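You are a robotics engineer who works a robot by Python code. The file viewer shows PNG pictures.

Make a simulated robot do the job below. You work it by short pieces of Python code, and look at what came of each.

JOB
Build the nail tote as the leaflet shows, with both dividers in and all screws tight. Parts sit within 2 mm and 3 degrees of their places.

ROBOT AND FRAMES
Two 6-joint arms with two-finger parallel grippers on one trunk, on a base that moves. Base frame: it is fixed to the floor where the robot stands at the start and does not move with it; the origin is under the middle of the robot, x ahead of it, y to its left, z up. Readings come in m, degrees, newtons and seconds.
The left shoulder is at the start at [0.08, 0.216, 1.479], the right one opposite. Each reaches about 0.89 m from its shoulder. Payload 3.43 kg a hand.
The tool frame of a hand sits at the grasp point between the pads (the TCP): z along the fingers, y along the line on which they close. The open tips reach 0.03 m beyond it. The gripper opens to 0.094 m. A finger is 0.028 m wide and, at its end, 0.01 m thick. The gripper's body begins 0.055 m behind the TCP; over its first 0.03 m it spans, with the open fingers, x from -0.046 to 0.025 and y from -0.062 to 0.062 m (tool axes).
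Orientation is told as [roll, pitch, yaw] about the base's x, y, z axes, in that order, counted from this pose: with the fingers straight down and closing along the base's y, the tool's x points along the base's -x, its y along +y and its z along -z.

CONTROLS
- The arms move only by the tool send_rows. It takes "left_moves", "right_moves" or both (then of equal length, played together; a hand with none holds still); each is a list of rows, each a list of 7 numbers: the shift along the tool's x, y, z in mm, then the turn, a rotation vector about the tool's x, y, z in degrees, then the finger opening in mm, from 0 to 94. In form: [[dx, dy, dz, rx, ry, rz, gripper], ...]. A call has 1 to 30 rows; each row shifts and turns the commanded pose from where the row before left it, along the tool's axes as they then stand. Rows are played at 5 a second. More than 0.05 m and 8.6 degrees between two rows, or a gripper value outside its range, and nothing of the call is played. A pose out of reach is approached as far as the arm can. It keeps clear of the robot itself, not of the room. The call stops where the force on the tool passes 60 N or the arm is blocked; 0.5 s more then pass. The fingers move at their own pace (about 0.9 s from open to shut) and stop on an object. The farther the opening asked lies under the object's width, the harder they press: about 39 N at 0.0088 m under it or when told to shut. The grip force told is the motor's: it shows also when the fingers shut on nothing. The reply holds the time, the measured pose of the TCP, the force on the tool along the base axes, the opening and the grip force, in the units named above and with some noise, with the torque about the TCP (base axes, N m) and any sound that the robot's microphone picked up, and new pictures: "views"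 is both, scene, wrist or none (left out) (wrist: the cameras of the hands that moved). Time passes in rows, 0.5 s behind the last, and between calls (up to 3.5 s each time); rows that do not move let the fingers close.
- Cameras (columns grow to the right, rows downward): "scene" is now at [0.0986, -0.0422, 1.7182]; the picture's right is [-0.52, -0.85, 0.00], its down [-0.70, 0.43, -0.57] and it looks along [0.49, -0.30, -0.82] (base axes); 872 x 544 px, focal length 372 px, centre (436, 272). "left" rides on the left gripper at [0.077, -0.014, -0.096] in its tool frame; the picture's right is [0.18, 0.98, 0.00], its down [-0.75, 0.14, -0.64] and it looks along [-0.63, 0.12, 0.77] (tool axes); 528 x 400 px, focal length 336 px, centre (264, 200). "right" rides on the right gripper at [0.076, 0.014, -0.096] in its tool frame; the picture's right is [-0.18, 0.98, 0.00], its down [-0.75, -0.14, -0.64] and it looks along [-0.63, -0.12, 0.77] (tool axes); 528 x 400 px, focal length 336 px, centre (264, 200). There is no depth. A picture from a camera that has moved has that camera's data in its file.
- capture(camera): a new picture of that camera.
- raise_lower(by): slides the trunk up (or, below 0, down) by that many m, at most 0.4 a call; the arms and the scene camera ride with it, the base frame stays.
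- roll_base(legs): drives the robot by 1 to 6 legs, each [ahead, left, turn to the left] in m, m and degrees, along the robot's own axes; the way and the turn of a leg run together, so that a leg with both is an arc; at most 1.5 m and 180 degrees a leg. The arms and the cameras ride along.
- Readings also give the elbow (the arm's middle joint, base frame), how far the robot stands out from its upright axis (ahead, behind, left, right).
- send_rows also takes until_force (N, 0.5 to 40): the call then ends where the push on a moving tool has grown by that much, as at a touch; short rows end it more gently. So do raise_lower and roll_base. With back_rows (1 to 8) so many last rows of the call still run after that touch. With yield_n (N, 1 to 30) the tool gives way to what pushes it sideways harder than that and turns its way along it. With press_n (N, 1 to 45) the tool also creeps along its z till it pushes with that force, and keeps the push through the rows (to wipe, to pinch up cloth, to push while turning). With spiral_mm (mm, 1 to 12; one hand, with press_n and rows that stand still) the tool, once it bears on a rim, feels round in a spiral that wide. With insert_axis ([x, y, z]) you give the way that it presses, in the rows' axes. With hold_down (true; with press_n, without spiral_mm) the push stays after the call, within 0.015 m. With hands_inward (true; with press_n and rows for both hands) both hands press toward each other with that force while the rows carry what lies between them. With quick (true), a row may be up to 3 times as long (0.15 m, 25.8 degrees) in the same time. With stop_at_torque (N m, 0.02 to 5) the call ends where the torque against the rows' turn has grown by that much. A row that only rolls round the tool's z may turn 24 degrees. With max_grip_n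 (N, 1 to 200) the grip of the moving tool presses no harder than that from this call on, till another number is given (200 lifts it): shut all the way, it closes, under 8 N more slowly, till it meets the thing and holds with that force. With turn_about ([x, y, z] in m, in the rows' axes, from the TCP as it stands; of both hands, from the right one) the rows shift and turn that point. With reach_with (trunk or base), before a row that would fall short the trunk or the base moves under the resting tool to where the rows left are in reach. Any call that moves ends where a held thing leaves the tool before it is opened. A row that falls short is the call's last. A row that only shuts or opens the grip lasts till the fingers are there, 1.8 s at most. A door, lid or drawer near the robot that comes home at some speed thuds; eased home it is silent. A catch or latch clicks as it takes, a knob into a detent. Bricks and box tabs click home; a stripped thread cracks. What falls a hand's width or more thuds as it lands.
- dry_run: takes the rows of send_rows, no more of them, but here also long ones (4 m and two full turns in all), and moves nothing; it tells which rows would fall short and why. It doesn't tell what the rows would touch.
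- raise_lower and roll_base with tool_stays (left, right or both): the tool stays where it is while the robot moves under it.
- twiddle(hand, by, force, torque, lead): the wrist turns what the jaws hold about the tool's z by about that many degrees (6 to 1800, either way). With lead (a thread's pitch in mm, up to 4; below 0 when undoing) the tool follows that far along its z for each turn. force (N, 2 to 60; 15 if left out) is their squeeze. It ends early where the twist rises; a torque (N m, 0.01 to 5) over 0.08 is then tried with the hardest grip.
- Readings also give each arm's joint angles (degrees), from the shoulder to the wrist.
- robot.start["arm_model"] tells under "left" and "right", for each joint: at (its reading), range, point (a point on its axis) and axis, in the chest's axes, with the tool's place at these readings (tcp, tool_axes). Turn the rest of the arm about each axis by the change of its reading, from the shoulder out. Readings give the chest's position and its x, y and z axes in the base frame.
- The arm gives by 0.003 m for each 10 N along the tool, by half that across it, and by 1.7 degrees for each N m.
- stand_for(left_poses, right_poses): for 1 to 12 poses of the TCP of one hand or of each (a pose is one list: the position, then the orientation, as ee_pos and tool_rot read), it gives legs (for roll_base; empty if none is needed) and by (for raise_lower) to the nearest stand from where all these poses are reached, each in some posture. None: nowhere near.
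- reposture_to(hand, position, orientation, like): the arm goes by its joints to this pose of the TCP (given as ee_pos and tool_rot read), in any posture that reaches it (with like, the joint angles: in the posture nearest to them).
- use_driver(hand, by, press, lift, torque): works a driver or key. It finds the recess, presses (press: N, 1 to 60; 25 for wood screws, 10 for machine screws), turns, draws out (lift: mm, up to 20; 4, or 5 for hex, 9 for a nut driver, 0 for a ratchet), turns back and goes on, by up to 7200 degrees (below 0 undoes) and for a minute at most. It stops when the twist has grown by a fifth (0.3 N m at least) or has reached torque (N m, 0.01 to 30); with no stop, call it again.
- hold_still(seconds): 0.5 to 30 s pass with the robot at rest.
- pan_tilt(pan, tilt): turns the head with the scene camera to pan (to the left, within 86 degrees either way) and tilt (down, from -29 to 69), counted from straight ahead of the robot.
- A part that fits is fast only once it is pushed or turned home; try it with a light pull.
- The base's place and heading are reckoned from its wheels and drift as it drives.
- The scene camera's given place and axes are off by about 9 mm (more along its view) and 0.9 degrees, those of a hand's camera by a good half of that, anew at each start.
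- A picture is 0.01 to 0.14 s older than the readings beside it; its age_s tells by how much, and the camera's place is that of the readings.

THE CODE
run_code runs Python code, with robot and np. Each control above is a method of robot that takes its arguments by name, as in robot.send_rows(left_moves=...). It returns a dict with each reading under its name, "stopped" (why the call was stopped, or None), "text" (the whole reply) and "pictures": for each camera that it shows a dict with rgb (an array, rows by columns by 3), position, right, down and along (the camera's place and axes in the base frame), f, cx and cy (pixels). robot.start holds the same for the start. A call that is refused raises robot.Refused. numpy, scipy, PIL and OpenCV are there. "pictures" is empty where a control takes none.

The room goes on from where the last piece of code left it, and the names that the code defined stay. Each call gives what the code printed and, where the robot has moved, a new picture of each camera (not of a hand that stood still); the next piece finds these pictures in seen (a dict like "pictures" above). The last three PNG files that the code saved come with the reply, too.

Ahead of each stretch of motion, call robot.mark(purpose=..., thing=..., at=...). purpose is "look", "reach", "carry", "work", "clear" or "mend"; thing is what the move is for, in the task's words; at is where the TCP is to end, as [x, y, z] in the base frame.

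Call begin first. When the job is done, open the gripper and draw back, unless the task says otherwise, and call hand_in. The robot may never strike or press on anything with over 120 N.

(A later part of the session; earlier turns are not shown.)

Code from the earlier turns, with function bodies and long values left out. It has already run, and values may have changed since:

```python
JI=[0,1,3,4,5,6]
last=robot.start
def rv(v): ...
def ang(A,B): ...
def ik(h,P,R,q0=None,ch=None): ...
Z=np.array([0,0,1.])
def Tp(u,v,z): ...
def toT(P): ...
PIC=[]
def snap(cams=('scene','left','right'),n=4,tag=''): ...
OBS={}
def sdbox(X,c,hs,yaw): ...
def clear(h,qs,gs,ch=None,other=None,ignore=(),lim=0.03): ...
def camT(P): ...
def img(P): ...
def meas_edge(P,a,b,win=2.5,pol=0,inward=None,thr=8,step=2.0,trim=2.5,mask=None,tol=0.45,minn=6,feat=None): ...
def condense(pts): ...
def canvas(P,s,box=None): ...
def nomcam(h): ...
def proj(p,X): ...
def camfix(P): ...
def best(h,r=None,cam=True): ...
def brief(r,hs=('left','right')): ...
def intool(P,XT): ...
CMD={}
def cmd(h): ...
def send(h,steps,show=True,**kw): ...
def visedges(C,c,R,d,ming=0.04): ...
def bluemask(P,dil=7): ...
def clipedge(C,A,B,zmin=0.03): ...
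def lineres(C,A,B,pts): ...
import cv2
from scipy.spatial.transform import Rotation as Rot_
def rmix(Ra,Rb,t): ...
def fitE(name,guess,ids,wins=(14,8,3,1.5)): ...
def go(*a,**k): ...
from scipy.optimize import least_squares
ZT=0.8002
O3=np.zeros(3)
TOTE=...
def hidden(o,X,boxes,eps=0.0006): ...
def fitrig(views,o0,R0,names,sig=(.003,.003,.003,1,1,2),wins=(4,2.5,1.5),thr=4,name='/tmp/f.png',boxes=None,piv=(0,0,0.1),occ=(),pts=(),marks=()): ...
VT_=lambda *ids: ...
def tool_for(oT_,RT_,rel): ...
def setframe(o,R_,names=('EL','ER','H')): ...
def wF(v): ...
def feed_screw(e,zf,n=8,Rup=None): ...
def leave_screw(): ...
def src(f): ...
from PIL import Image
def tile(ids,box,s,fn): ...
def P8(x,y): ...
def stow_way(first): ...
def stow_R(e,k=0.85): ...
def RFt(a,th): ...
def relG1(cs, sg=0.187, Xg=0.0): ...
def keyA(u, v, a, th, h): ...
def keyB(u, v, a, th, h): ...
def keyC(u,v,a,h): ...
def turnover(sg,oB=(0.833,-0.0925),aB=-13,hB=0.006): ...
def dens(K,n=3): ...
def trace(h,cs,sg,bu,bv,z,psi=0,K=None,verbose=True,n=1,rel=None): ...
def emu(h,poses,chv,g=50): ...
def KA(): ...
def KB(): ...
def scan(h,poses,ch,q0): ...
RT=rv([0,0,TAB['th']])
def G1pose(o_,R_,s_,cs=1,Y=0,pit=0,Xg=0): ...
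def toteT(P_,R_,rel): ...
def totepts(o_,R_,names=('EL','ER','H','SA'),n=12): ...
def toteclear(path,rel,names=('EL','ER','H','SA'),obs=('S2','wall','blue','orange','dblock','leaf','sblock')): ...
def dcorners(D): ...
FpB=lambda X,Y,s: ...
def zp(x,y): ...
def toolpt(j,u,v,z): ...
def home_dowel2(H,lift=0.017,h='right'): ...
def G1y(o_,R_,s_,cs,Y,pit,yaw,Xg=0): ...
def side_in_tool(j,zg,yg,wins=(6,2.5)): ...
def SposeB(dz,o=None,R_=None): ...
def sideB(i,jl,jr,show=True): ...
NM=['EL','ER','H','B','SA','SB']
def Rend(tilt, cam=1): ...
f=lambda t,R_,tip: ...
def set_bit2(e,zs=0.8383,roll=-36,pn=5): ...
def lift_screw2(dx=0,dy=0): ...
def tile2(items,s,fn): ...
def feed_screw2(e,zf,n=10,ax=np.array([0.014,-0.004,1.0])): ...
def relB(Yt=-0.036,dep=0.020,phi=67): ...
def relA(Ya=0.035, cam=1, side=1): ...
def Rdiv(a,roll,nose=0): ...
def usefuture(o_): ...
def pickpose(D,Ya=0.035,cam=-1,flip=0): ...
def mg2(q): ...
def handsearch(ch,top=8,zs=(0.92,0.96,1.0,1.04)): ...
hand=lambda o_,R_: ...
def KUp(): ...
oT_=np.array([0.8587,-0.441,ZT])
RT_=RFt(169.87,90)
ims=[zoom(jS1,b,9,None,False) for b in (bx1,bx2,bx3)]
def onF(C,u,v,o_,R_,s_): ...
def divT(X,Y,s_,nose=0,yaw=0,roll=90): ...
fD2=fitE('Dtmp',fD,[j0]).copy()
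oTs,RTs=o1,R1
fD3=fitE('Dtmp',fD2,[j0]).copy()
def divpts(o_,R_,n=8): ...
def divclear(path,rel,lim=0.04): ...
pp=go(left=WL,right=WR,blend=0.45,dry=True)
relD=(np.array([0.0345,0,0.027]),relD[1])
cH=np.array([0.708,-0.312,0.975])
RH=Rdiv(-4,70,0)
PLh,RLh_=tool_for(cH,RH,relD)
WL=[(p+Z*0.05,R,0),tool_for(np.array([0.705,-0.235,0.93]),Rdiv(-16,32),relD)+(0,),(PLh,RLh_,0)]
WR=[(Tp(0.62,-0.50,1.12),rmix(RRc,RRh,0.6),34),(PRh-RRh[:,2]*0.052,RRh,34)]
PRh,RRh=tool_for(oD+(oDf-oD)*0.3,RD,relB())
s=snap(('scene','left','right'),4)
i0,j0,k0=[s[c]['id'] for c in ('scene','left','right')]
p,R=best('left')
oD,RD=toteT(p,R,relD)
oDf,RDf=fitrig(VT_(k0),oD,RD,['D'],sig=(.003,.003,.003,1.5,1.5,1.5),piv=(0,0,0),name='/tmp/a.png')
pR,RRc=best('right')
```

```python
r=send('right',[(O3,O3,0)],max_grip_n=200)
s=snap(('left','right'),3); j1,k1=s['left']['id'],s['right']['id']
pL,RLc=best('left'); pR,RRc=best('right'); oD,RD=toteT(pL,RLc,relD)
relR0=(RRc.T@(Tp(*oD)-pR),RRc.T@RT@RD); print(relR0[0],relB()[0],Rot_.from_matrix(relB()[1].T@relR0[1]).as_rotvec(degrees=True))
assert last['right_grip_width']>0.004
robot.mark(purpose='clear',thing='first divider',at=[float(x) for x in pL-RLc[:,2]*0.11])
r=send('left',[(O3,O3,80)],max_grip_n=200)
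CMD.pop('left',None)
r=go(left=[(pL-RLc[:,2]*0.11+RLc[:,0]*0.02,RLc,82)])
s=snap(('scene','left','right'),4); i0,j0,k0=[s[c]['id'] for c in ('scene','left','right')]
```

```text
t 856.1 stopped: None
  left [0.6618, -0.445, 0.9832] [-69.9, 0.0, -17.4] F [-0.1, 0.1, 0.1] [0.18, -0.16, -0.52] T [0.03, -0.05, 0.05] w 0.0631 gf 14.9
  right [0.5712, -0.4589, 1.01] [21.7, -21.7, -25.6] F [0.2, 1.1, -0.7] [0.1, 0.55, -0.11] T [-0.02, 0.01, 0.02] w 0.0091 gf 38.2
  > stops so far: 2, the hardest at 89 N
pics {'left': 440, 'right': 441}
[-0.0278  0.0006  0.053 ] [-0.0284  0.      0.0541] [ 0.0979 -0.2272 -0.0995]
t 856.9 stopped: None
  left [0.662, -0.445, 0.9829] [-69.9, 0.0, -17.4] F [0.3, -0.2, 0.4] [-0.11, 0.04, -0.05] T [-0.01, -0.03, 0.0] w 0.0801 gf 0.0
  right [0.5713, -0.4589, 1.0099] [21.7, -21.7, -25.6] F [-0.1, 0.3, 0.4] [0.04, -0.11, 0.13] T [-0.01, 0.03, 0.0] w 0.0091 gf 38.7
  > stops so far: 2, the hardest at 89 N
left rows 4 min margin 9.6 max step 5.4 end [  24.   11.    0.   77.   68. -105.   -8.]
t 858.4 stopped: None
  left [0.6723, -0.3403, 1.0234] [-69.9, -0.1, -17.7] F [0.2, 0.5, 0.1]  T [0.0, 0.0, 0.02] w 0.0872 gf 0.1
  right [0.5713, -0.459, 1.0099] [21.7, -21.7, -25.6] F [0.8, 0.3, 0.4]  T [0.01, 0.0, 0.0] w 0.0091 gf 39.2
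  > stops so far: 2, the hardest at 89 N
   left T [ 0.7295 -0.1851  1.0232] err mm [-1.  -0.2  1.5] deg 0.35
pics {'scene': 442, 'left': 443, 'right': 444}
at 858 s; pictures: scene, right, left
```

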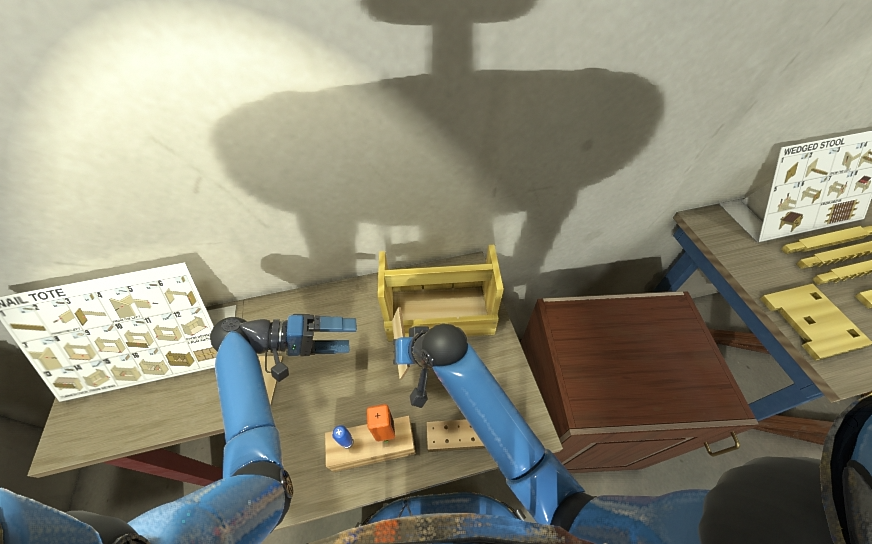

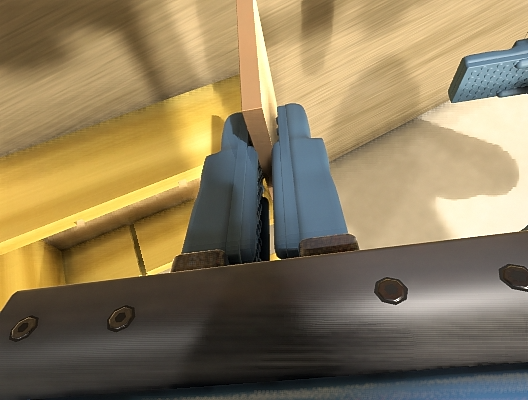

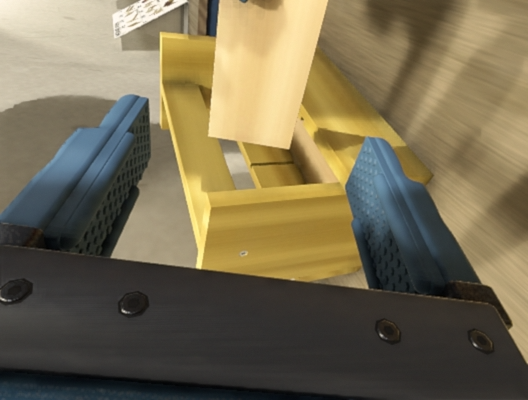

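```python
pR,RRc=best('right'); oD,RD=toteT(pR,RRc,relR0); print('kin',oD)
oDl,RDl=fitrig(VT_(j0),oD,RD,['D'],sig=(.003,.0005,.003,0.3,1.5,0.3),piv=(0,0,0),name='/tmp/a.png'); print(oDl)
oTl,RTl=fitrig(VT_(j0),oTs,RTs,NM,sig=(.003,.003,.003,0.3,0.3,0.5),name='/tmp/b.png'); print(oTl,oTs)
oDr,RDr=fitrig(VT_(k0),oD,RD,['D'],sig=(.001,.003,.001,1.5,0.3,1.5),piv=(0,0,0),name='/tmp/c.png'); print(oDr)
oTr,RTr=fitrig(VT_(k0),oTs,RTs,NM,sig=(.003,.003,.003,0.3,0.3,0.5),name=None); print(oTr)
```

```text
kin [ 0.7079 -0.3122  0.9745]
edges [3] rms 0.54 shift mm/deg [-2.65 -0.38 -0.52 -0.    0.7  -0.07] +- [0.38 0.44 0.16 0.29 0.23 0.29]
[ 0.7053 -0.3122  0.9738]
edges [21] rms 1.09 shift mm/deg [ 1.2  -0.96 -1.06 -0.17  0.2  -0.07] +- [0.2  0.19 0.14 0.08 0.05 0.05]
[ 0.8575 -0.4419  0.7991] [ 0.8588 -0.4413  0.8002]
edges [6] rms 1.14 shift mm/deg [ 0.56  2.1  -1.76 -0.22 -0.19  0.54] +- [0.64 0.2  0.66 0.12 0.27 0.17]
[ 0.7087 -0.3097  0.9735]
edges [5] rms 0.36 shift mm/deg [ 0.05  0.21  0.22 -0.1  -0.06  0.1 ] +- [1.01 0.67 0.57 0.13 0.23 0.27]
[ 0.8588 -0.4415  0.8004]
at 858 s; pictures: a.png, b.png, c.png
```

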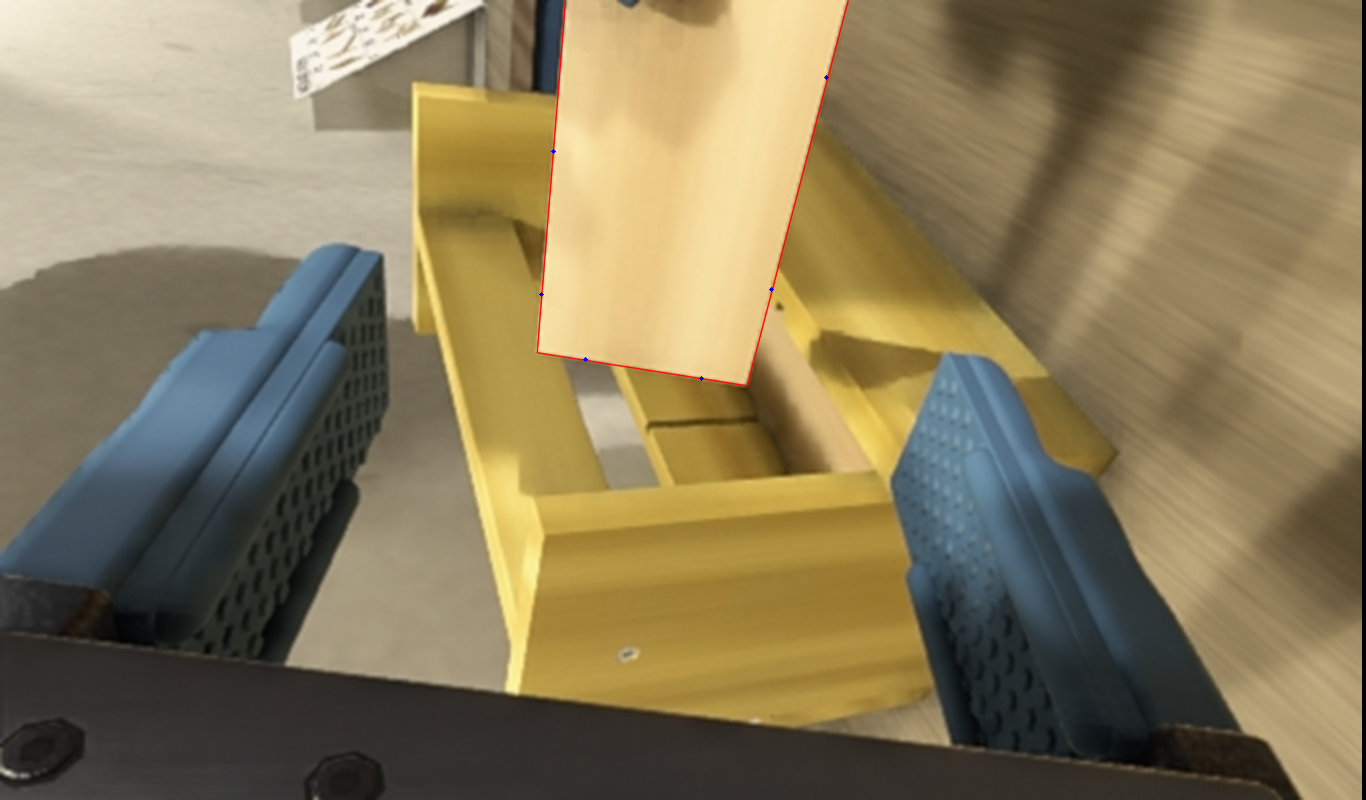

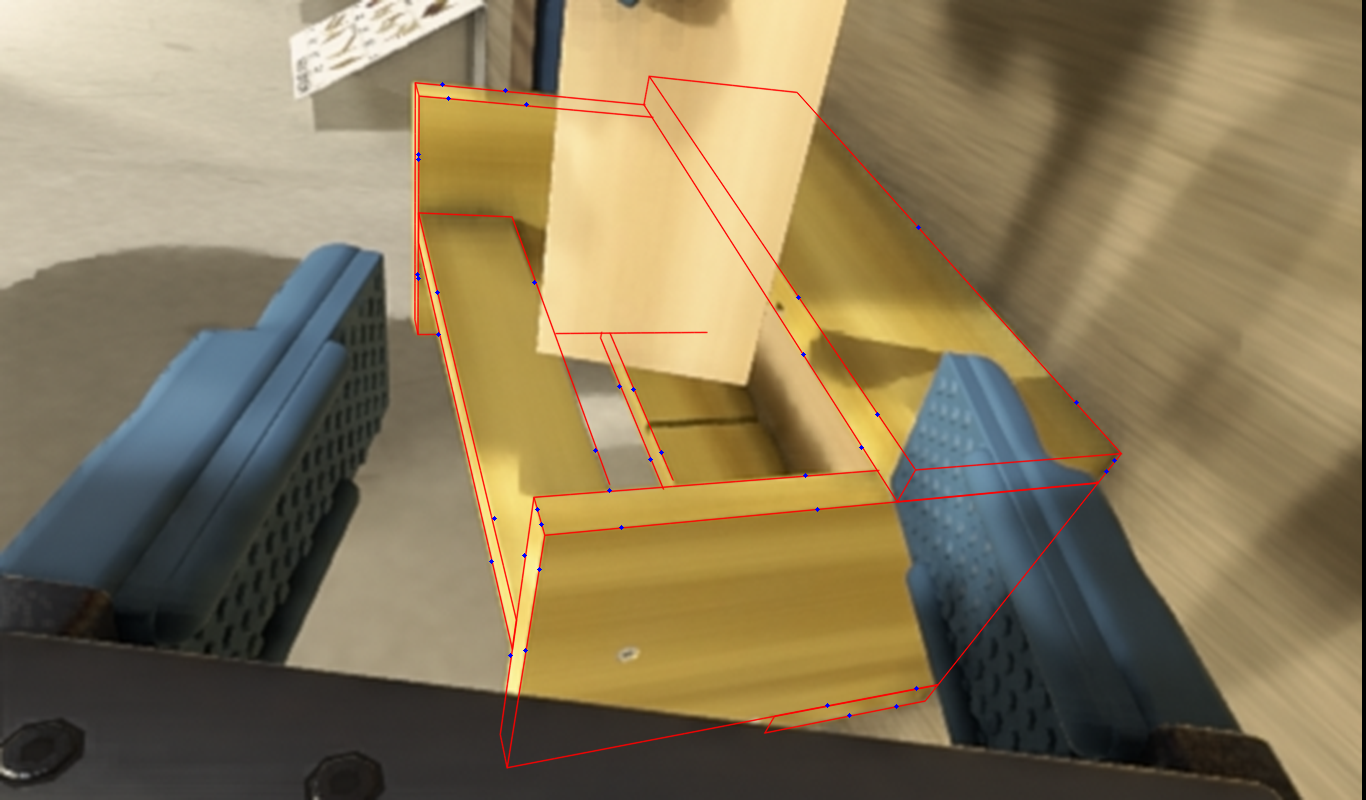

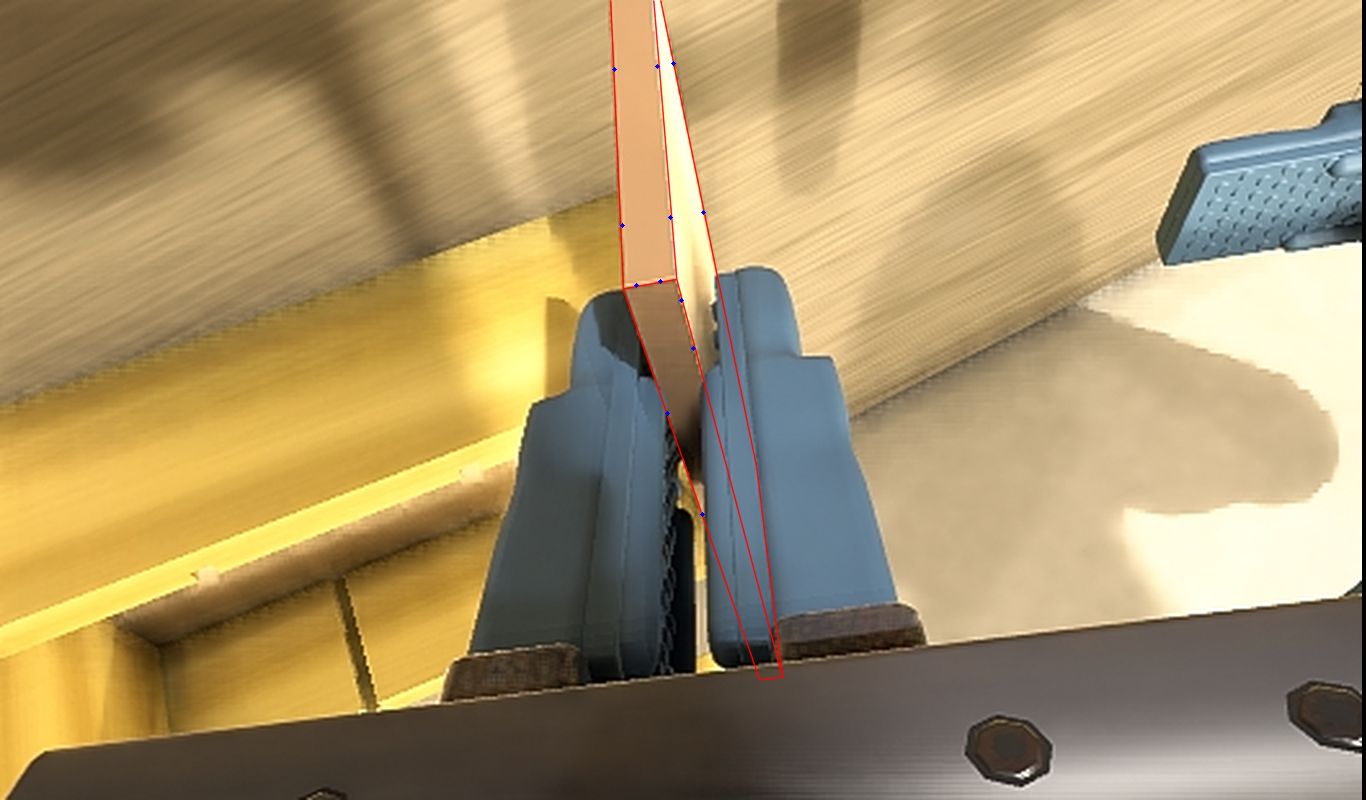

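```python
cands=[]
Xl=np.array([0.88,0.33,0.84])
for P in PIC:
    try:
        C=camT(P); d=(Xl-C['position']); z=d@C['along']
        if z<0.05: continue
        uv=proj(C,Xl[None])[0]; h,w=P['rgb'].shape[:2]
        if 20<uv[0]<w-20 and 20<uv[1]<(h-20 if P['cam']=='scene' else 250): cands.append((C['f']/z if 'f' in C else 1/z,P['id'],P['cam'],uv.round(0)))
    except Exception as e: pass
cands.sort(key=lambda c:-c[0]); print(cands[:12])
ims=[np.clip(PIC[c[1]]['mean'],0,255).astype(np.uint8)[:400,:528] for c in cands[:6]]
Image.fromarray(np.vstack([np.hstack(ims[:3]),np.hstack(ims[3:])])).save('/tmp/a.png')
```

```text
[(np.float64(973.2410546820744), 3, 'left', array([244.,  84.])), (np.float64(894.2590333642498), 383, 'left', array([497., 110.])), (np.float64(861.6284621471698), 395, 'right', array([506.,  21.])), (np.float64(859.5845882408777), 316, 'right', array([502.,  38.])), (np.float64(766.956082822298), 44, 'left', array([484., 236.])), (np.float64(715.1642657736528), 41, 'left', array([468., 213.])), (np.float64(624.5294838251523), 249, 'right', array([341., 226.])), (np.float64(573.4730055847459), 247, 'right', array([330., 158.])), (np.float64(565.0587315278152), 245, 'right', array([328., 157.])), (np.float64(563.6235670498278), 243, 'right', array([327., 157.])), (np.float64(561.2112215002832), 241, 'right', array([329., 147.])), (np.float64(501.51416204773733), 6, 'left', array([240., 204.]))]
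Traceback (most recent call last):
  File "code458", line 11, in <module>
    ims=[np.clip(PIC[c[1]]['mean'],0,255).astype(np.uint8)[:400,:528] for c in cands[:6]]
                 ~~~~~~~~~^^^^^^^^
KeyError: 'mean'
at 858 s; pictures: none, as the robot has not moved
```

```python
a=np.clip(img(PIC[3]),0,255).astype(np.uint8); Image.fromarray(a).rotate(180).resize((1584,1200),Image.BICUBIC).save('/tmp/a.png')
a=np.clip(img(PIC[412]),0,255).astype(np.uint8)[70:300,330:528]; Image.fromarray(a).rotate(180).resize((198*5,230*5),Image.BICUBIC).save('/tmp/b.png')
import glob; print(sorted(glob.glob('/tmp/*.png'))[:80])
```

```text
['/tmp/a.png', '/tmp/b.png', '/tmp/c.png', '/tmp/f.png', '/tmp/g.png', '/tmp/h.png', '/tmp/now_left.png', '/tmp/now_right.png', '/tmp/now_scene.png']
at 858 s; pictures: a.png, b.png
```

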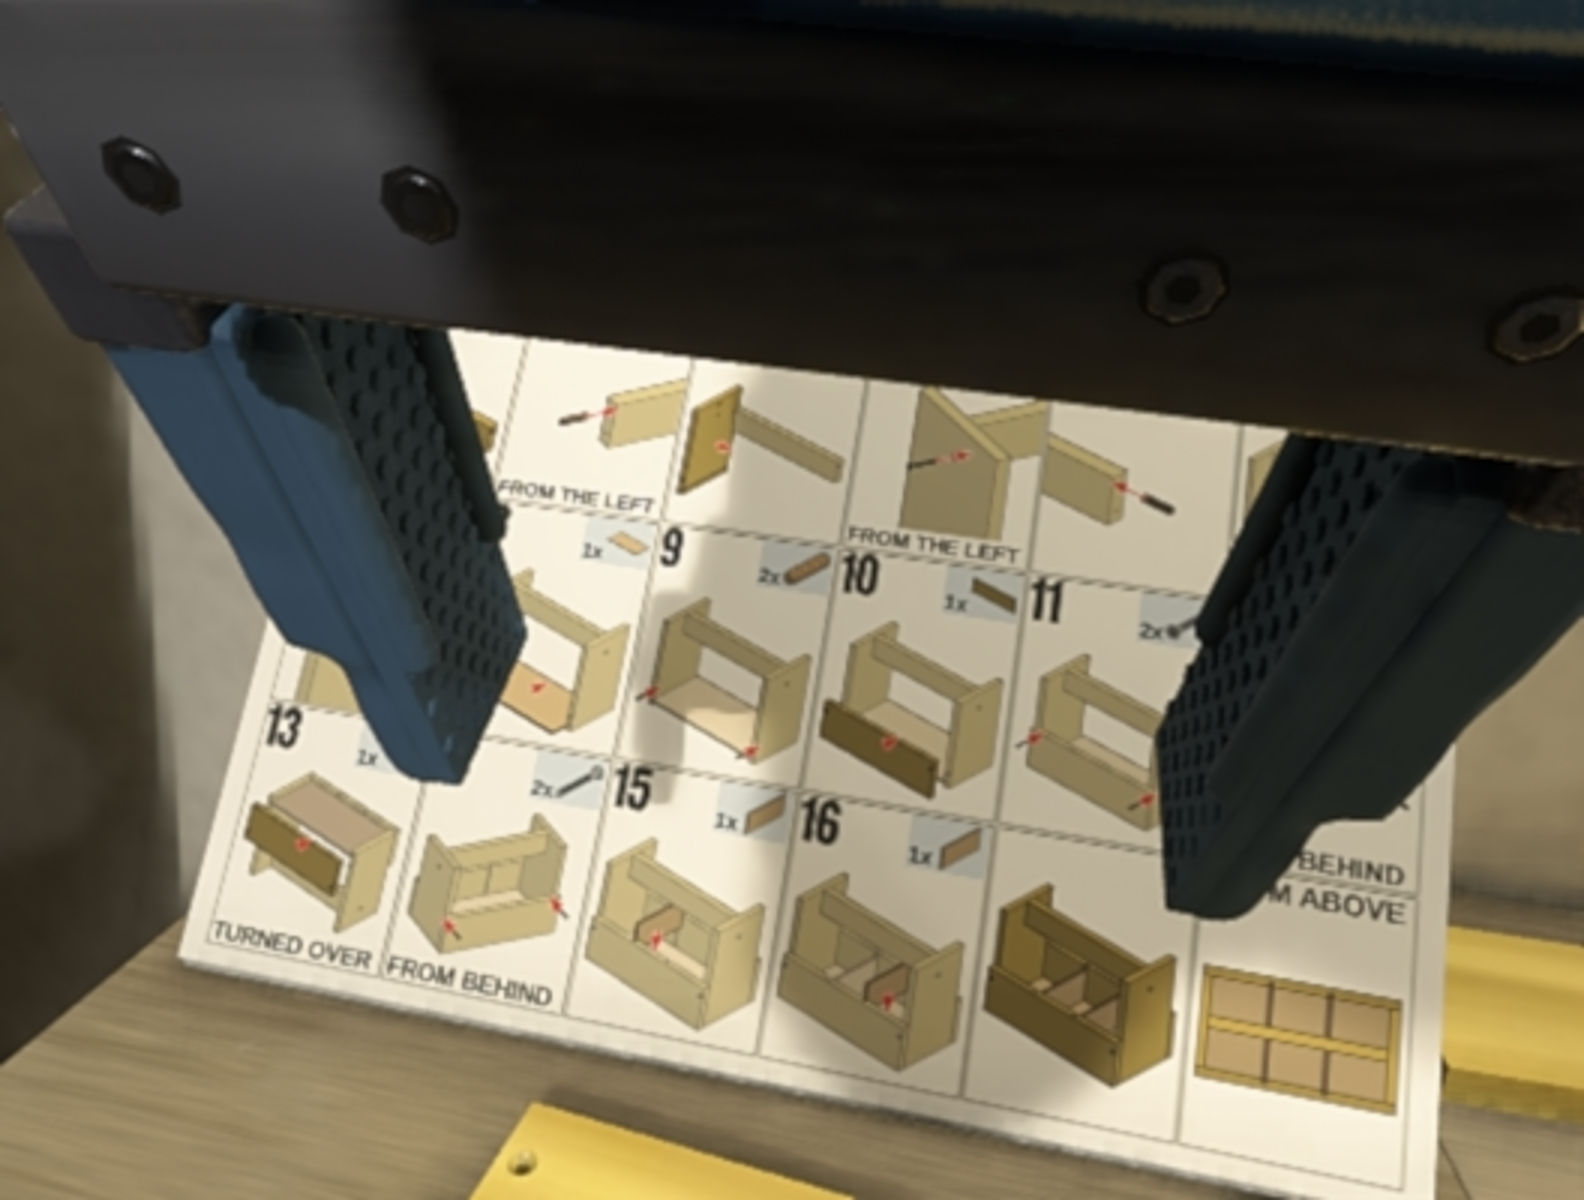

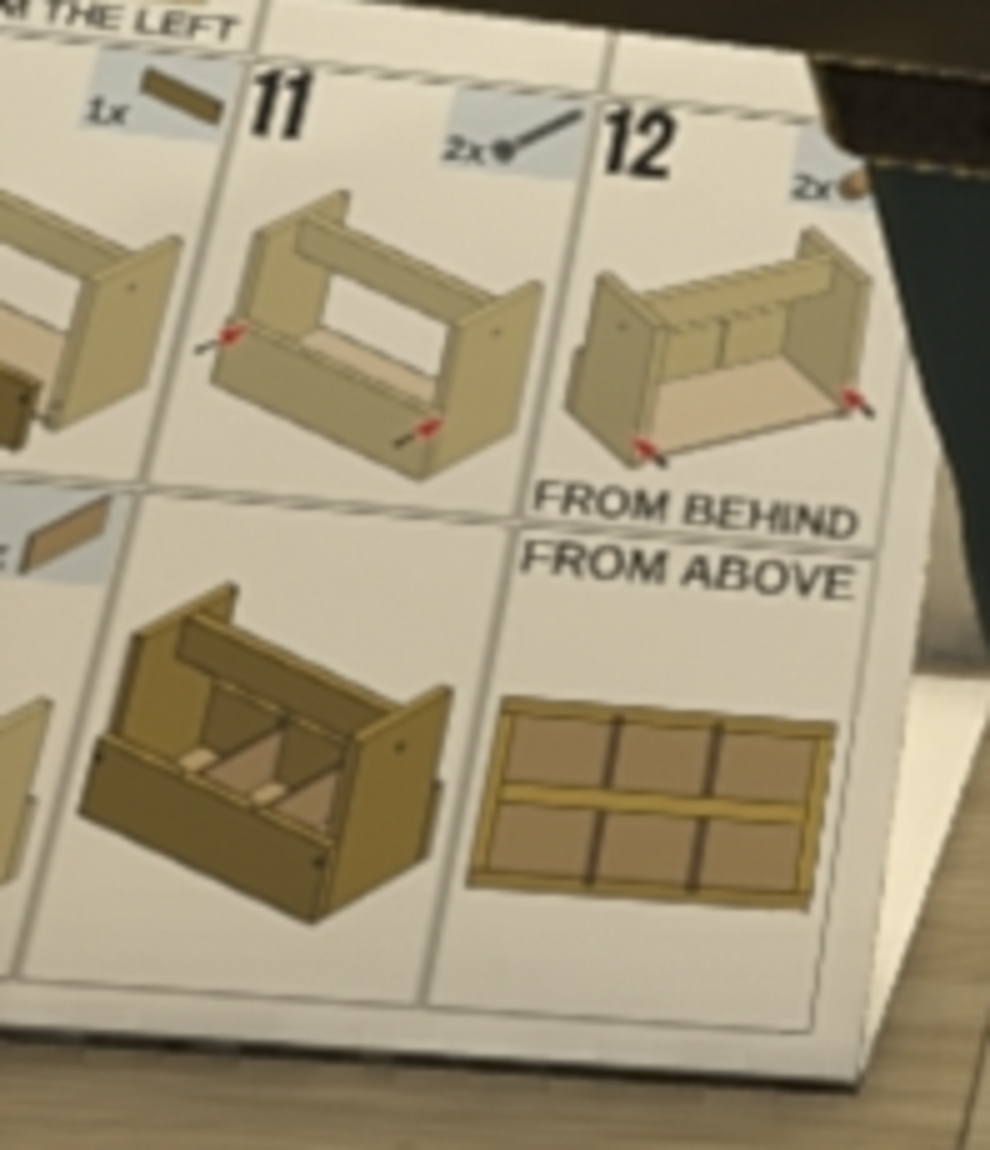

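```python
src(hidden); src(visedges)
GW=0.0032; SH=0.0904
def groove_edges():
    E=[]
    for X in (-0.045,0.045):
        for e in (-GW,GW):
            E.append(('gfar',np.array([X+e,0.070,0.020]),np.array([X+e,0.070,SH])))
    return E
def boxhid(oc,X,ob,Rb,d):
    return hidden(Rb.T@(oc-ob),(X-ob)@Rb,[(np.zeros(3),d)])
def vis_runs(A,B_,vfun,n=61):
    t=np.linspace(0,1,n); X=A+np.outer(t,B_-A); v=vfun(X); k=0; out=[]
    while k<n:
        if v[k]:
            j=k
            while j<n-1 and v[j+1]: j+=1
            if j>k+1: out.append((X[k],X[j]))
            k=j+1
        else: k+=1
    return out
DD=np.array([0.150,0.006,0.064])
def camF(i,o_,R_):
    C=camT(PIC[i]); return dict(C,position=R_.T@(C['position']-o_),right=R_.T@C['right'],down=R_.T@C['down'],along=R_.T@C['along'])
def cmove(C,x,piv):
    Q=rv(x[3:]); return dict(C,position=piv+Q@(C['position']-piv)+x[:3],right=Q@C['right'],down=Q@C['down'],along=Q@C['along'])
def jfit(ids,d0,Rd0,o_=None,R_=None,sigD=(.003,.003,.003,1,1,1),wins=(3,2,1.5),pts=(),name='/tmp/a.png',boxes=None,extra=(),sigC=(.002,.002,.002,.25,.25,.25),lines=()):
    """divider pose (d0,Rd0) in the tote frame; returns the fitted one. pts: (view,'T'|'D',point,u,v)"""
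    o_=oT_ if o_ is None else o_; R_=RT_ if R_ is None else R_
    C0=[camF(i,o_,R_) for i in ids]; n=len(ids); sg=np.concatenate([sigD]+[sigC]*n); x=np.zeros(6+6*n); piv=np.array([0,0,0.1]); mks=[bluemask(PIC[i]) for i in ids]
    def un(x):
        y=x*sg; return d0+Rd0@y[:3],Rd0@rv(y[3:6]),[cmove(C0[k],y[6+6*k:12+6*k],piv) for k in range(n)]
    bx=[TOTE[m] for m in NM]+list(extra)
    def edges(C,d,Rd):
        oc=C['position']; E=[]
        vt=lambda X:~(hidden(oc,X,bx)|boxhid(oc,X,d,Rd,DD+0.003))
        for m in NM:
            c,dm=TOTE[m]
            for a,b in visedges(C,c,np.eye(3),dm):
                E+=[('T',A,B_,1.0) for A,B_ in vis_runs(c+dm/2*np.array(a),c+dm/2*np.array(b),vt,41)]
        for m,A,B_ in groove_edges(): E+=[('G',a,b,1.0) for a,b in vis_runs(A,B_,vt,31)]
        for a,b in visedges(C,d,Rd,DD):
            E+=[('D',A,B_,1.0) for A,B_ in vis_runs(DD/2*np.array(a),DD/2*np.array(b),lambda X:~hidden(oc,d+X@Rd.T,bx),61)]
        return E
    for w in wins:
        d,Rd,Cs=un(x); M=[]
        for k,C in enumerate(Cs):
            P=PIC[ids[k]]
            for ty,A,B_,wt in edges(C,d,Rd):
                W_=(lambda X:d+Rd@X) if ty=='D' else (lambda X:X); e=clipedge(C,W_(A),W_(B_))
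                if e is None: continue
                pa,pb=proj(C,np.array(e)); ww=w*(1.3 if P['cam']!='scene' else 0.8)
                if ty=='G':
                    wid=np.linalg.norm(proj(C,np.array([A+[0.0064,0,0]]))[0]-proj(C,A[None])[0])
                    if wid<3 or w>2: continue
                    ww=min(ww,wid*0.5)
                p_=meas_edge(P,pa,pb,max(ww,1.2),0,None,4,mask=mks[k],step=1.2)
                if p_ is not None: M.append((k,ty,A,B_,condense(p_),(0.4 if ty=='T' else 0.2)+0.6/np.sqrt(len(p_))))
        def res(x):
            d,Rd,Cs=un(x); W_=lambda ty,X:d+Rd@np.array(X) if ty=='D' else np.array(X)
            return np.concatenate([lineres(Cs[k],W_(ty,A),W_(ty,B_),p_)/s_ for k,ty,A,B_,p_,s_ in M]+[(proj(Cs[k],W_(ty,X)[None])[0]-[u,v])/0.25 for k,ty,X,u,v in pts])
        def f(x):
            r=res(x); return np.concatenate([np.sign(r)*np.sqrt(4*np.log1p((r/2)**2)) if w==wins[-1] else np.sign(r)*np.sqrt(8*(np.sqrt(1+(r/2)**2)-1)),x])
        so=least_squares(f,x); x=so.x
    d,Rd,Cs=un(x); sd=np.sqrt(np.diag(np.linalg.inv(so.jac.T@so.jac)))*sg; u_=np.array([1e3]*3+[1]*3)
    print('edges',[{t:sum(m[0]==k and m[1]==t for m in M) for t in 'TGD'} for k in range(n)],'rms %.2f'%np.sqrt(np.mean(res(x)**2)),'shift',((x*sg)[:6]*u_).round(2),'+-',(sd[:6]*u_).round(2))
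    print('cam shifts',[((x*sg)[6+6*k:12+6*k]*u_).round(1) for k in range(n)])
    if name:
        ims=[]
        for k,C in enumerate(Cs):
            P=PIC[ids[k]]; b=boxes[k] if boxes else ((365,235,515,365) if P['cam']=='scene' else (100,0,400,260)); sc=min(760/(b[3]-b[1]),1800/n/(b[2]-b[0])); im,off=canvas(dict(P,rgb=np.clip(img(P),0,255).astype(np.uint8)),sc,b)
            for ty,A,B_,wt in edges(C,d,Rd):
                X=A+np.outer(np.linspace(0,1,12),B_-A); X=d+X@Rd.T if ty=='D' else X; X=X[(X-C['position'])@C['along']>0.02]
                if len(X)>1: cv2.polylines(im,[np.round((proj(C,X)-off)*sc*16).astype(np.int32)],False,{'T':(255,0,0),'G':(0,255,0),'D':(0,90,255)}[ty],1,cv2.LINE_AA,4)
            for m in M:
                if m[0]==k:
                    for p_ in m[4]: cv2.circle(im,tuple(((p_-off)*sc).astype(int).tolist()),2,(255,0,255),-1)
            ims.append(im)
        h=max(i.shape[0] for i in ims); Image.fromarray(np.hstack([np.pad(i,((0,h-i.shape[0]),(0,4),(0,0))) for i in ims])).save(name)
    global CSF; CSF=Cs
    return d,Rd
def dinfo(d,Rd):
    f_=d+Rd@[0.075,0,-0.032]; n_=d+Rd@[-0.075,0,-0.032]
    print('far-bottom',(f_*1e3).round(2),'near-bottom',(n_*1e3).round(2),'yaw %.2f nose %.2f lean-right %.2f'%(np.degrees(np.arctan2(-Rd[0,0],Rd[1,0])),-np.degrees(np.arcsin(Rd[2,0])),np.degrees(np.arcsin(Rd[2,1]))))
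def toF(oD,RD): return RT_.T@(oD-oT_),RT_.T@RD
def fromF(d,Rd): return oT_+RT_@d,RT_@Rd
oT_,RT_=np.array([*oTs[:2],ZT]),RFt(np.degrees(np.arctan2(RTs[1,0],RTs[0,0]))+270,90); print(RT_.round(3)); setframe(oT_,RT_,NM)
d0,Rd0=toF(oD,RD); dinfo(d0,Rd0)
d1,Rd1=jfit([i0,j0,k0],d0,Rd0); dinfo(d1,Rd1)
```

```text
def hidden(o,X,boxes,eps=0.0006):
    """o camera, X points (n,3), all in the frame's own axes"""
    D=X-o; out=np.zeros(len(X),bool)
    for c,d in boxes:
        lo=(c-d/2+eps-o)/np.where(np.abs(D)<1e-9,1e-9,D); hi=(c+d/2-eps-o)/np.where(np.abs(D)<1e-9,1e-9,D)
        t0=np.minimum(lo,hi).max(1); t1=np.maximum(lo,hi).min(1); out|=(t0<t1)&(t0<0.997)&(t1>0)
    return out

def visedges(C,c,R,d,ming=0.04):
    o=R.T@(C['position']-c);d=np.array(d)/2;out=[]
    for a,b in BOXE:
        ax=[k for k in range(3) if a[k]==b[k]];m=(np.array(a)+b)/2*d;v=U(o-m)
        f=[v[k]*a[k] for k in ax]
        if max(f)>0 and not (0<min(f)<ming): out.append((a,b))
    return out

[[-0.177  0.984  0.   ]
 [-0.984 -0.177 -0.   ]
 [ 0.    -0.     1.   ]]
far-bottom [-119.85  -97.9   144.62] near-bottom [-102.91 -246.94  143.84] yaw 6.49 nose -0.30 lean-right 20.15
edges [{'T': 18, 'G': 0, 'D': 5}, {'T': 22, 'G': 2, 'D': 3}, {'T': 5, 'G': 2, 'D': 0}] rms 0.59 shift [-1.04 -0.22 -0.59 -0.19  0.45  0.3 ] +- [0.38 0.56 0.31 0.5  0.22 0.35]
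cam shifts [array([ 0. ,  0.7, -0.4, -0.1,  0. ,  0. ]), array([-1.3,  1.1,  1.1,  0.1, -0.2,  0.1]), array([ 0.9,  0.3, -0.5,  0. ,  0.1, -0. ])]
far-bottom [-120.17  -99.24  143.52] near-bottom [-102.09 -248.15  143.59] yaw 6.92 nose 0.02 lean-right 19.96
at 858 s; pictures: a.png
```

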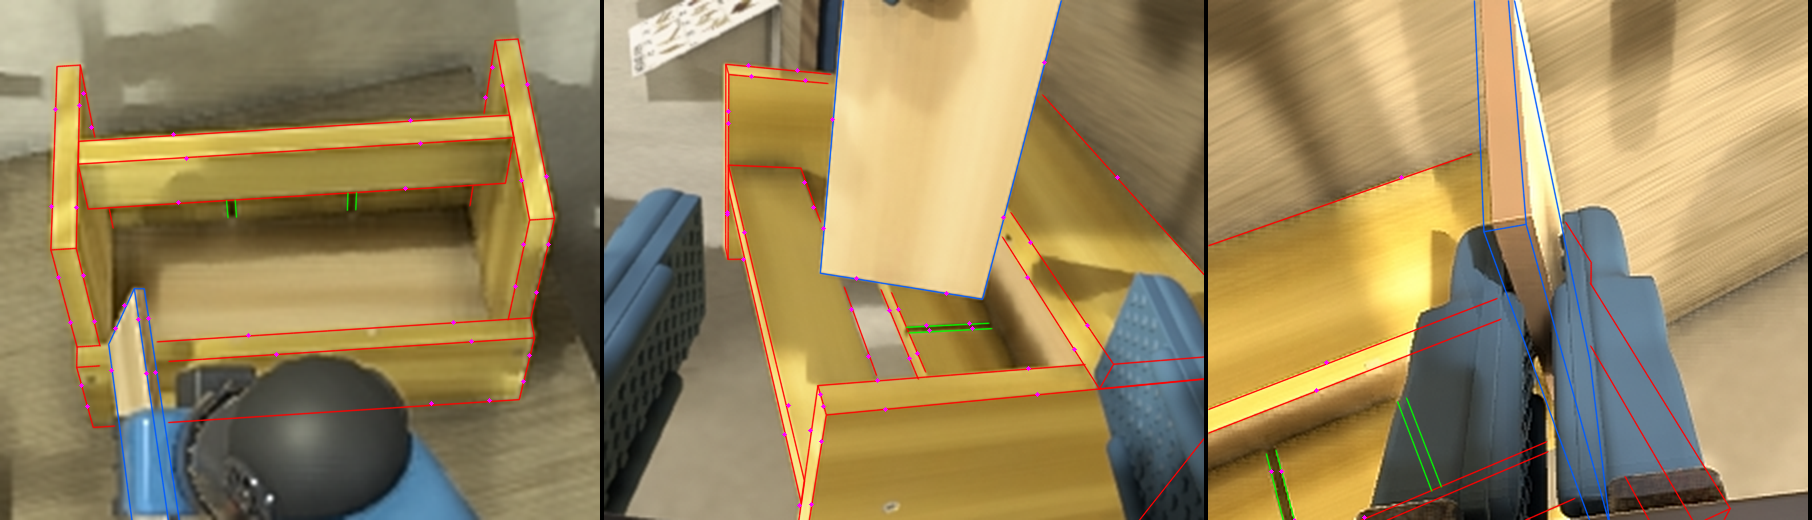

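```python
HP={}   # picture id -> tool pose (odometry frame) when it was taken
def snap2(cams=('scene','left','right'),n=4):
    s=snap(cams,n)
    for c in cams:
        if c!='scene': HP[s[c]['id']]=best(c)
    return [s[c]['id'] for c in cams]
def camF(i,o_,R_):
    C=camT(PIC[i])
    if i in HP:
        N=camfix(nomcam(PIC[i]['cam'])); p_,Rr=HP[i]; Rw=RT.T@Rr
        C=dict(C,position=toT(p_+Rr@N['position']),right=Rw@N['right'],down=Rw@N['down'],along=Rw@N['along'])
    return dict(C,position=R_.T@(C['position']-o_),right=R_.T@C['right'],down=R_.T@C['down'],along=R_.T@C['along'])
def rel_from_cam(C,d,Rd,h='right'):
    N=camfix(nomcam(h)); A=np.column_stack([C['right'],C['down'],C['along']]); B=np.column_stack([N['right'],N['down'],N['along']])
    return N['position']+B@A.T@(d-C['position']),B@A.T@Rd
relR1=rel_from_cam(camT(PIC[k0]),oDr,RDr); print(relR1[0],Rot_.from_matrix(relB()[1].T@relR1[1]).as_rotvec(degrees=True))
HP[k0]=best('right'); HP[j0]=best('left')
d0,Rd0=toF(*toteT(*HP[k0],relR1)); dinfo(d0,Rd0)
d1,Rd1=jfit([i0,j0,k0],d0,Rd0); dinfo(d1,Rd1)
relR=rel_from_cam(CSF[2],d1,Rd1); print(relR[0],Rot_.from_matrix(relB()[1].T@relR[1]).as_rotvec(degrees=True))
```

```text
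[-0.0276  0.0004  0.0538] [-0.1031 -0.5007  0.3479]
far-bottom [-120.37  -97.69  144.33] near-bottom [-102.58 -246.62  142.47] yaw 6.81 nose -0.71 lean-right 19.95
edges [{'T': 18, 'G': 0, 'D': 6}, {'T': 22, 'G': 2, 'D': 3}, {'T': 6, 'G': 2, 'D': 6}] rms 0.76 shift [-0.91 -0.91  0.05  0.47  0.62  0.3 ] +- [0.31 0.42 0.27 0.18 0.19 0.17]
cam shifts [array([-0. ,  0.6, -0.4, -0.1,  0.1,  0.2]), array([-1.4,  0.5,  0.5,  0.1, -0.1, -0. ]), array([-0.9,  0.4, -0.5, -0. ,  0.4,  0.4])]
far-bottom [-120.24  -98.93  143.52] near-bottom [-101.16 -247.71  142.91] yaw 7.31 nose -0.23 lean-right 20.42
[-0.0269  0.0003  0.0543] [-0.0765 -0.0194  0.2278]
at 858 s; pictures: a.png
```

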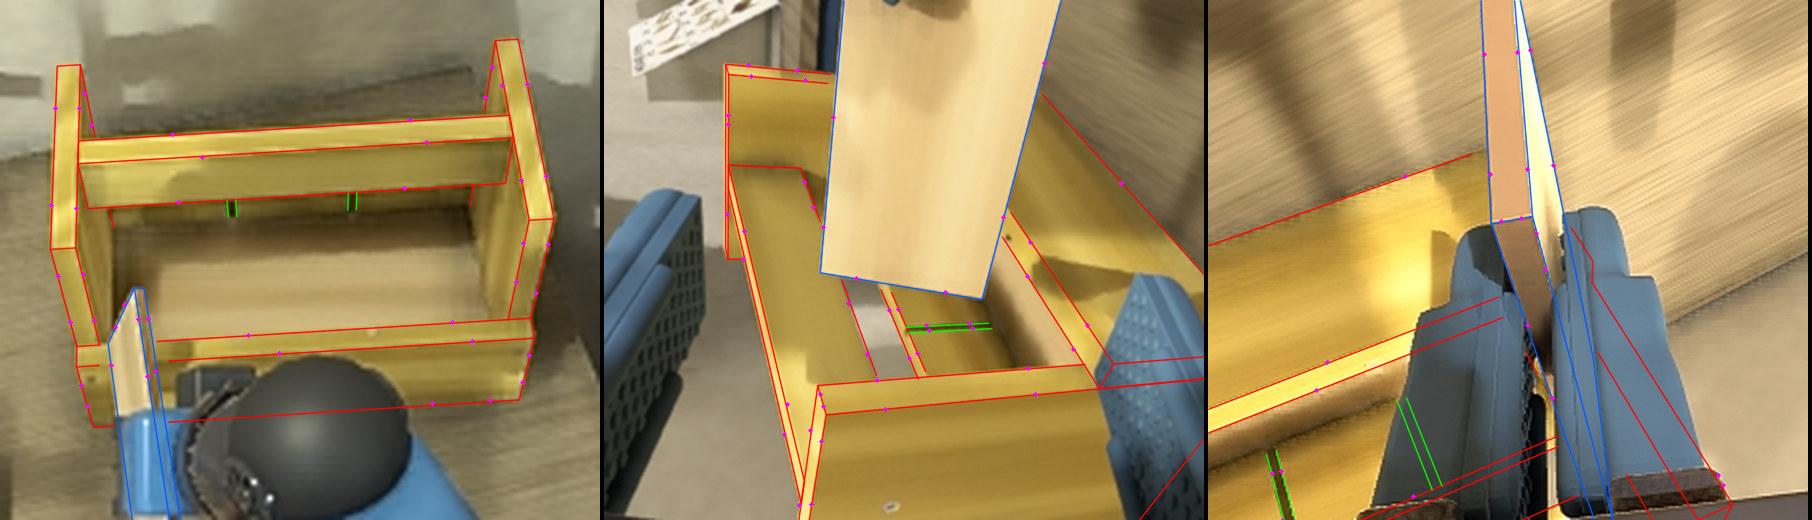

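```python
aT=np.degrees(np.arctan2(RT_[1,1],RT_[0,1]))
def divF(Xf,Yf,sf,nose,yaw,lean=0):
    Rd=RT_.T@Rdiv(aT+yaw,90-lean,nose); return np.array([Xf,Yf,sf])*1e-3-Rd@[0.075,0,-0.032],Rd
def toolF(d,Rd,rel=None): return tool_for(*fromF(d,Rd),relR if rel is None else rel)
line=lambda Y,c1=4.5,nose=4.5:90.4+c1-(Y+70)*np.tan(np.radians(nose))
XS=-45
WR=[toolF(*divF(XS-22,-66,121,2.5,0,6))+(0,),toolF(*divF(XS,-40,98.5,4.5,-3))+(0,),toolF(*divF(XS-0.5,-24,line(-24)+1.5,4.5,-3))+(0,)]
CMD.pop('right',None)
pp=go(right=WR,blend=0.4,speed=0.7,dry=True); print(divclear(pp['right'],relR))
robot.mark(purpose='carry',thing='first divider, under the handle into the left grooves',at=[float(x) for x in toolF(*divF(XS,75,18,0,0))[0]])
r=go(right=WR,blend=0.4,speed=0.7,show=False); brief(r)
ids=snap2(); d0,Rd0=toF(*toteT(*HP[ids[2]],relR)); dinfo(d0,Rd0)
d1,Rd1=jfit(ids,d0,Rd0); dinfo(d1,Rd1)
rr=rel_from_cam(CSF[2],d1,Rd1); print(rr[0],Rot_.from_matrix(relB()[1].T@rr[1]).as_rotvec(degrees=True))
```

```text
right rows 6 min margin 28.4 max step 7.6 end [-32.  14.   0.  87. -11. -85.  35.]
every row is in reach
{'f_ER': (0.0309, 0), 'f_SA': (0.0064, 5), 'f_H': (0.0106, 5)}
t 860.1 stopped: None
  left [0.6717, -0.3409, 1.0214] [-69.9, 0.0, -17.7] F [-0.3, 0.0, -0.1]  T [0.0, 0.01, 0.01] w 0.082 gf 0.1
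  right [0.6294, -0.5181, 0.9735] [0.1, -18.5, -27.4] F [-0.3, 0.5, -0.9]  T [0.02, 0.05, -0.02] w 0.0091 gf 39.3
  > stops so far: 2, the hardest at 89 N
pics {'scene': 445, 'left': 446, 'right': 447}
far-bottom [-43.5  -24.61  92.8 ] near-bottom [ -51.72 -173.93  104.45] yaw -3.15 nose 4.45 lean-right 0.02
edges [{'T': 21, 'G': 0, 'D': 0}, {'T': 22, 'G': 2, 'D': 4}, {'T': 20, 'G': 0, 'D': 6}] rms 0.81 shift [ 1.13  0.73  1.43  0.13 -0.49  0.24] +- [0.28 0.27 0.26 0.11 0.17 0.15]
cam shifts [array([-0.1,  0.4, -0.2, -0.1, -0. ,  0. ]), array([-1.3,  0.2,  0.7,  0.3, -0. , -0.1]), array([-1.1,  0.9,  0.3, -0.1,  0.3,  0.1])]
far-bottom [-44.52 -22.99  94.76] near-bottom [ -52.13 -172.44  105.13] yaw -2.92 nose 3.96 lean-right 0.16
[-0.0276  0.0003  0.0538] [-0.2515 -0.6031  0.3136]
at 860 s; pictures: scene, right, left, a.png
```

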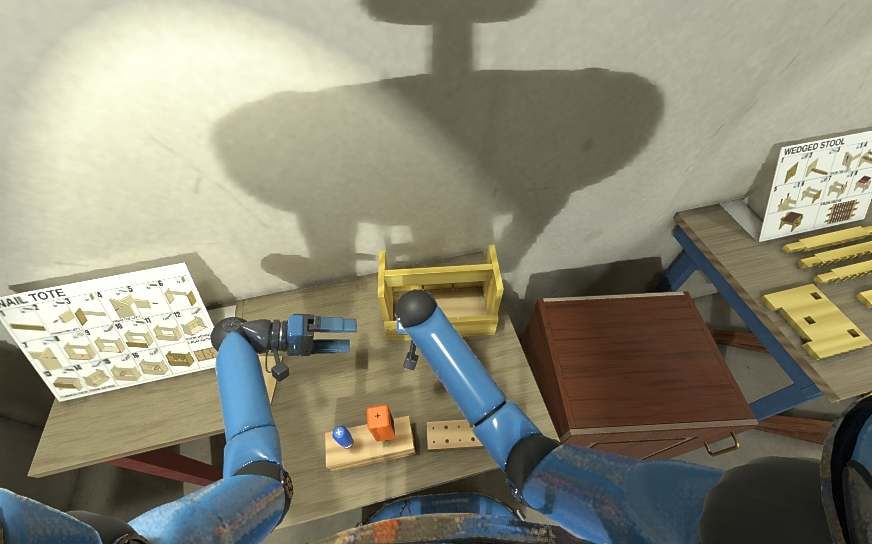

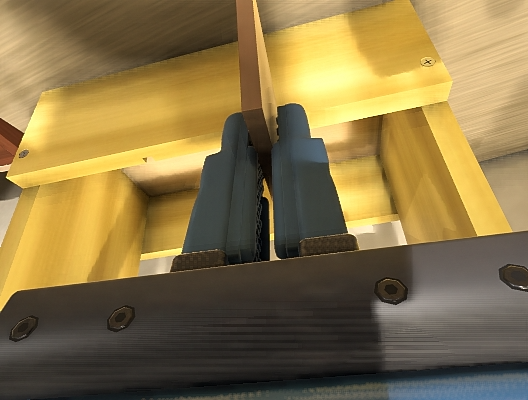

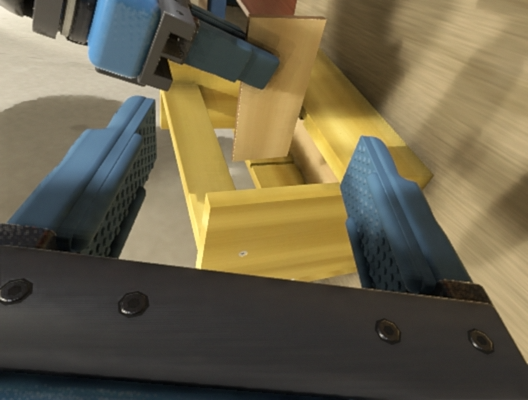

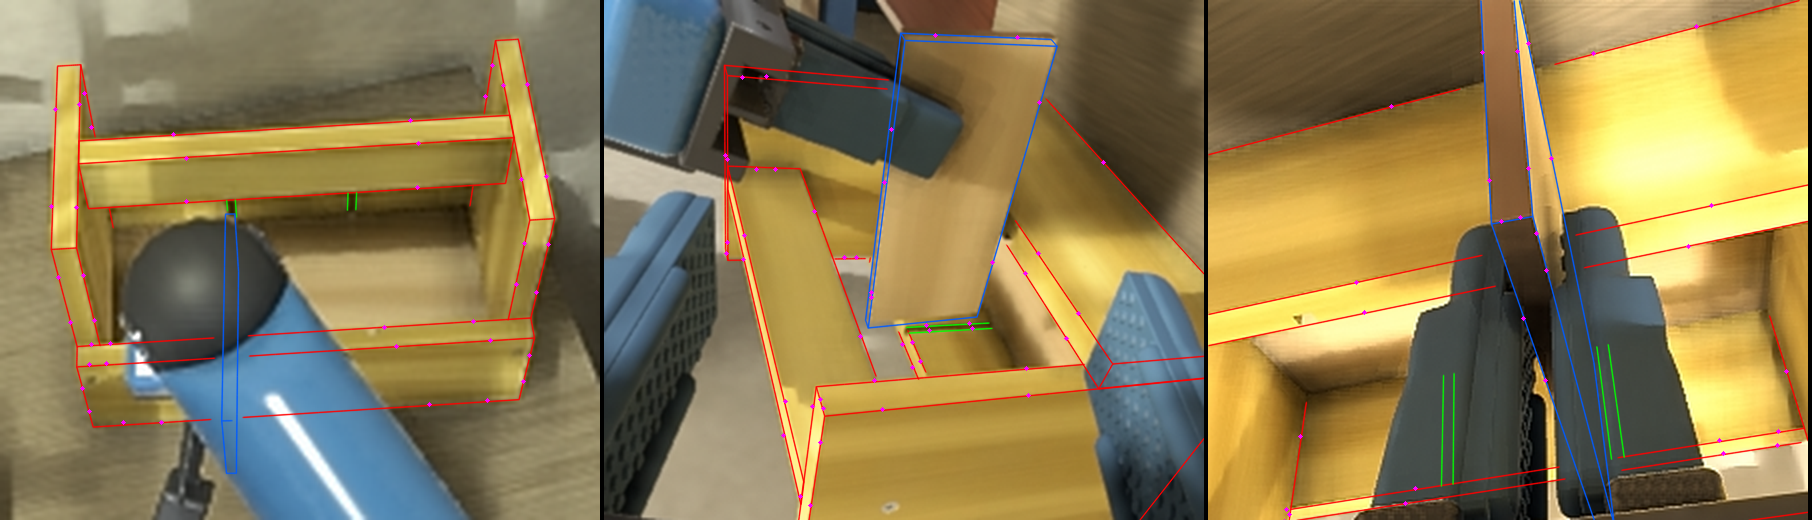

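```python
relR=rr
def retarget(dm,Rdm,dt,Rdt,k=1.0):
    """commanded tool pose that takes the divider from its measured pose to the target"""
    Pc,Rc=cmd('right'); Pm,Rm=toolF(dm,Rdm); Pt,Rt_=toolF(dt,Rdt)
    return Pt+(Pc-Pm)*k, rmix(np.eye(3),Rc@Rm.T,k)@Rt_
Pc,Rc=cmd('right'); Pm,Rm=toolF(d1,Rd1); print((Pc-Pm)*1e3,Rot_.from_matrix(Rc@Rm.T).as_rotvec(degrees=True))
for Y,nose in ((66,4.5),(75,4.5),(75,3),(75,0)):
    P_,R_=toolF(*divF(-45,Y,line(66),nose,-3)); q=ik('right',P_,R_,np.array(last['right_joint angles'])); print(Y,nose,q.round(0)[JI],clear('right',[q],[9],lim=0.03))
    B=np.array([[-0.046,0,-0.055],[-0.046,0,-0.085],[-0.014,0,-0.055],[-0.014,0,0.0],[-0.014,0,0.03],[-0.05,0,-0.12]]); print([tuple((RT_.T@(toT(P_+R_@b)-oT_)*1e3).round(0)[1:]) for b in B])
```

```text
[ 0.3929  1.345  -0.7017] [-0.3196  0.1089  0.0246]
66 4.5 [-27.  28.  64.  -9. -76.  31.] {'f_ER': (0.025, 'body', 0), 'f_H': (0.022, 'finger', 0)}
[(np.float64(-22.0), np.float64(231.0)), (np.float64(-31.0), np.float64(260.0)), (np.float64(-52.0), np.float64(221.0)), (np.float64(-36.0), np.float64(169.0)), (np.float64(-26.0), np.float64(140.0)), (np.float64(-38.0), np.float64(294.0))]
75 4.5 [-26.  29.  61.  -9. -75.  31.] {'f_ER': (0.025, 'body', 0), 'f_H': (0.014, 'finger', 0)}
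[(np.float64(-13.0), np.float64(231.0)), (np.float64(-22.0), np.float64(260.0)), (np.float64(-43.0), np.float64(221.0)), (np.float64(-27.0), np.float64(169.0)), (np.float64(-17.0), np.float64(140.0)), (np.float64(-29.0), np.float64(294.0))]
75 3 [-27.  28.  63. -10. -74.  31.] {'f_ER': (0.023, 'body', 0), 'f_H': (0.016, 'finger', 0)}
[(np.float64(-17.0), np.float64(229.0)), (np.float64(-27.0), np.float64(257.0)), (np.float64(-47.0), np.float64(218.0)), (np.float64(-29.0), np.float64(166.0)), (np.float64(-19.0), np.float64(138.0)), (np.float64(-35.0), np.float64(291.0))]
75 0 [-27.  26.  64. -12. -71.  33.] {'f_ER': (0.021, 'body', 0), 'f_H': (0.022, 'finger', 0)}
[(np.float64(-24.0), np.float64(224.0)), (np.float64(-36.0), np.float64(252.0)), (np.float64(-54.0), np.float64(212.0)), (np.float64(-33.0), np.float64(161.0)), (np.float64(-21.0), np.float64(133.0)), (np.float64(-45.0), np.float64(285.0))]
at 860 s; pictures: none, as the robot has not moved
```

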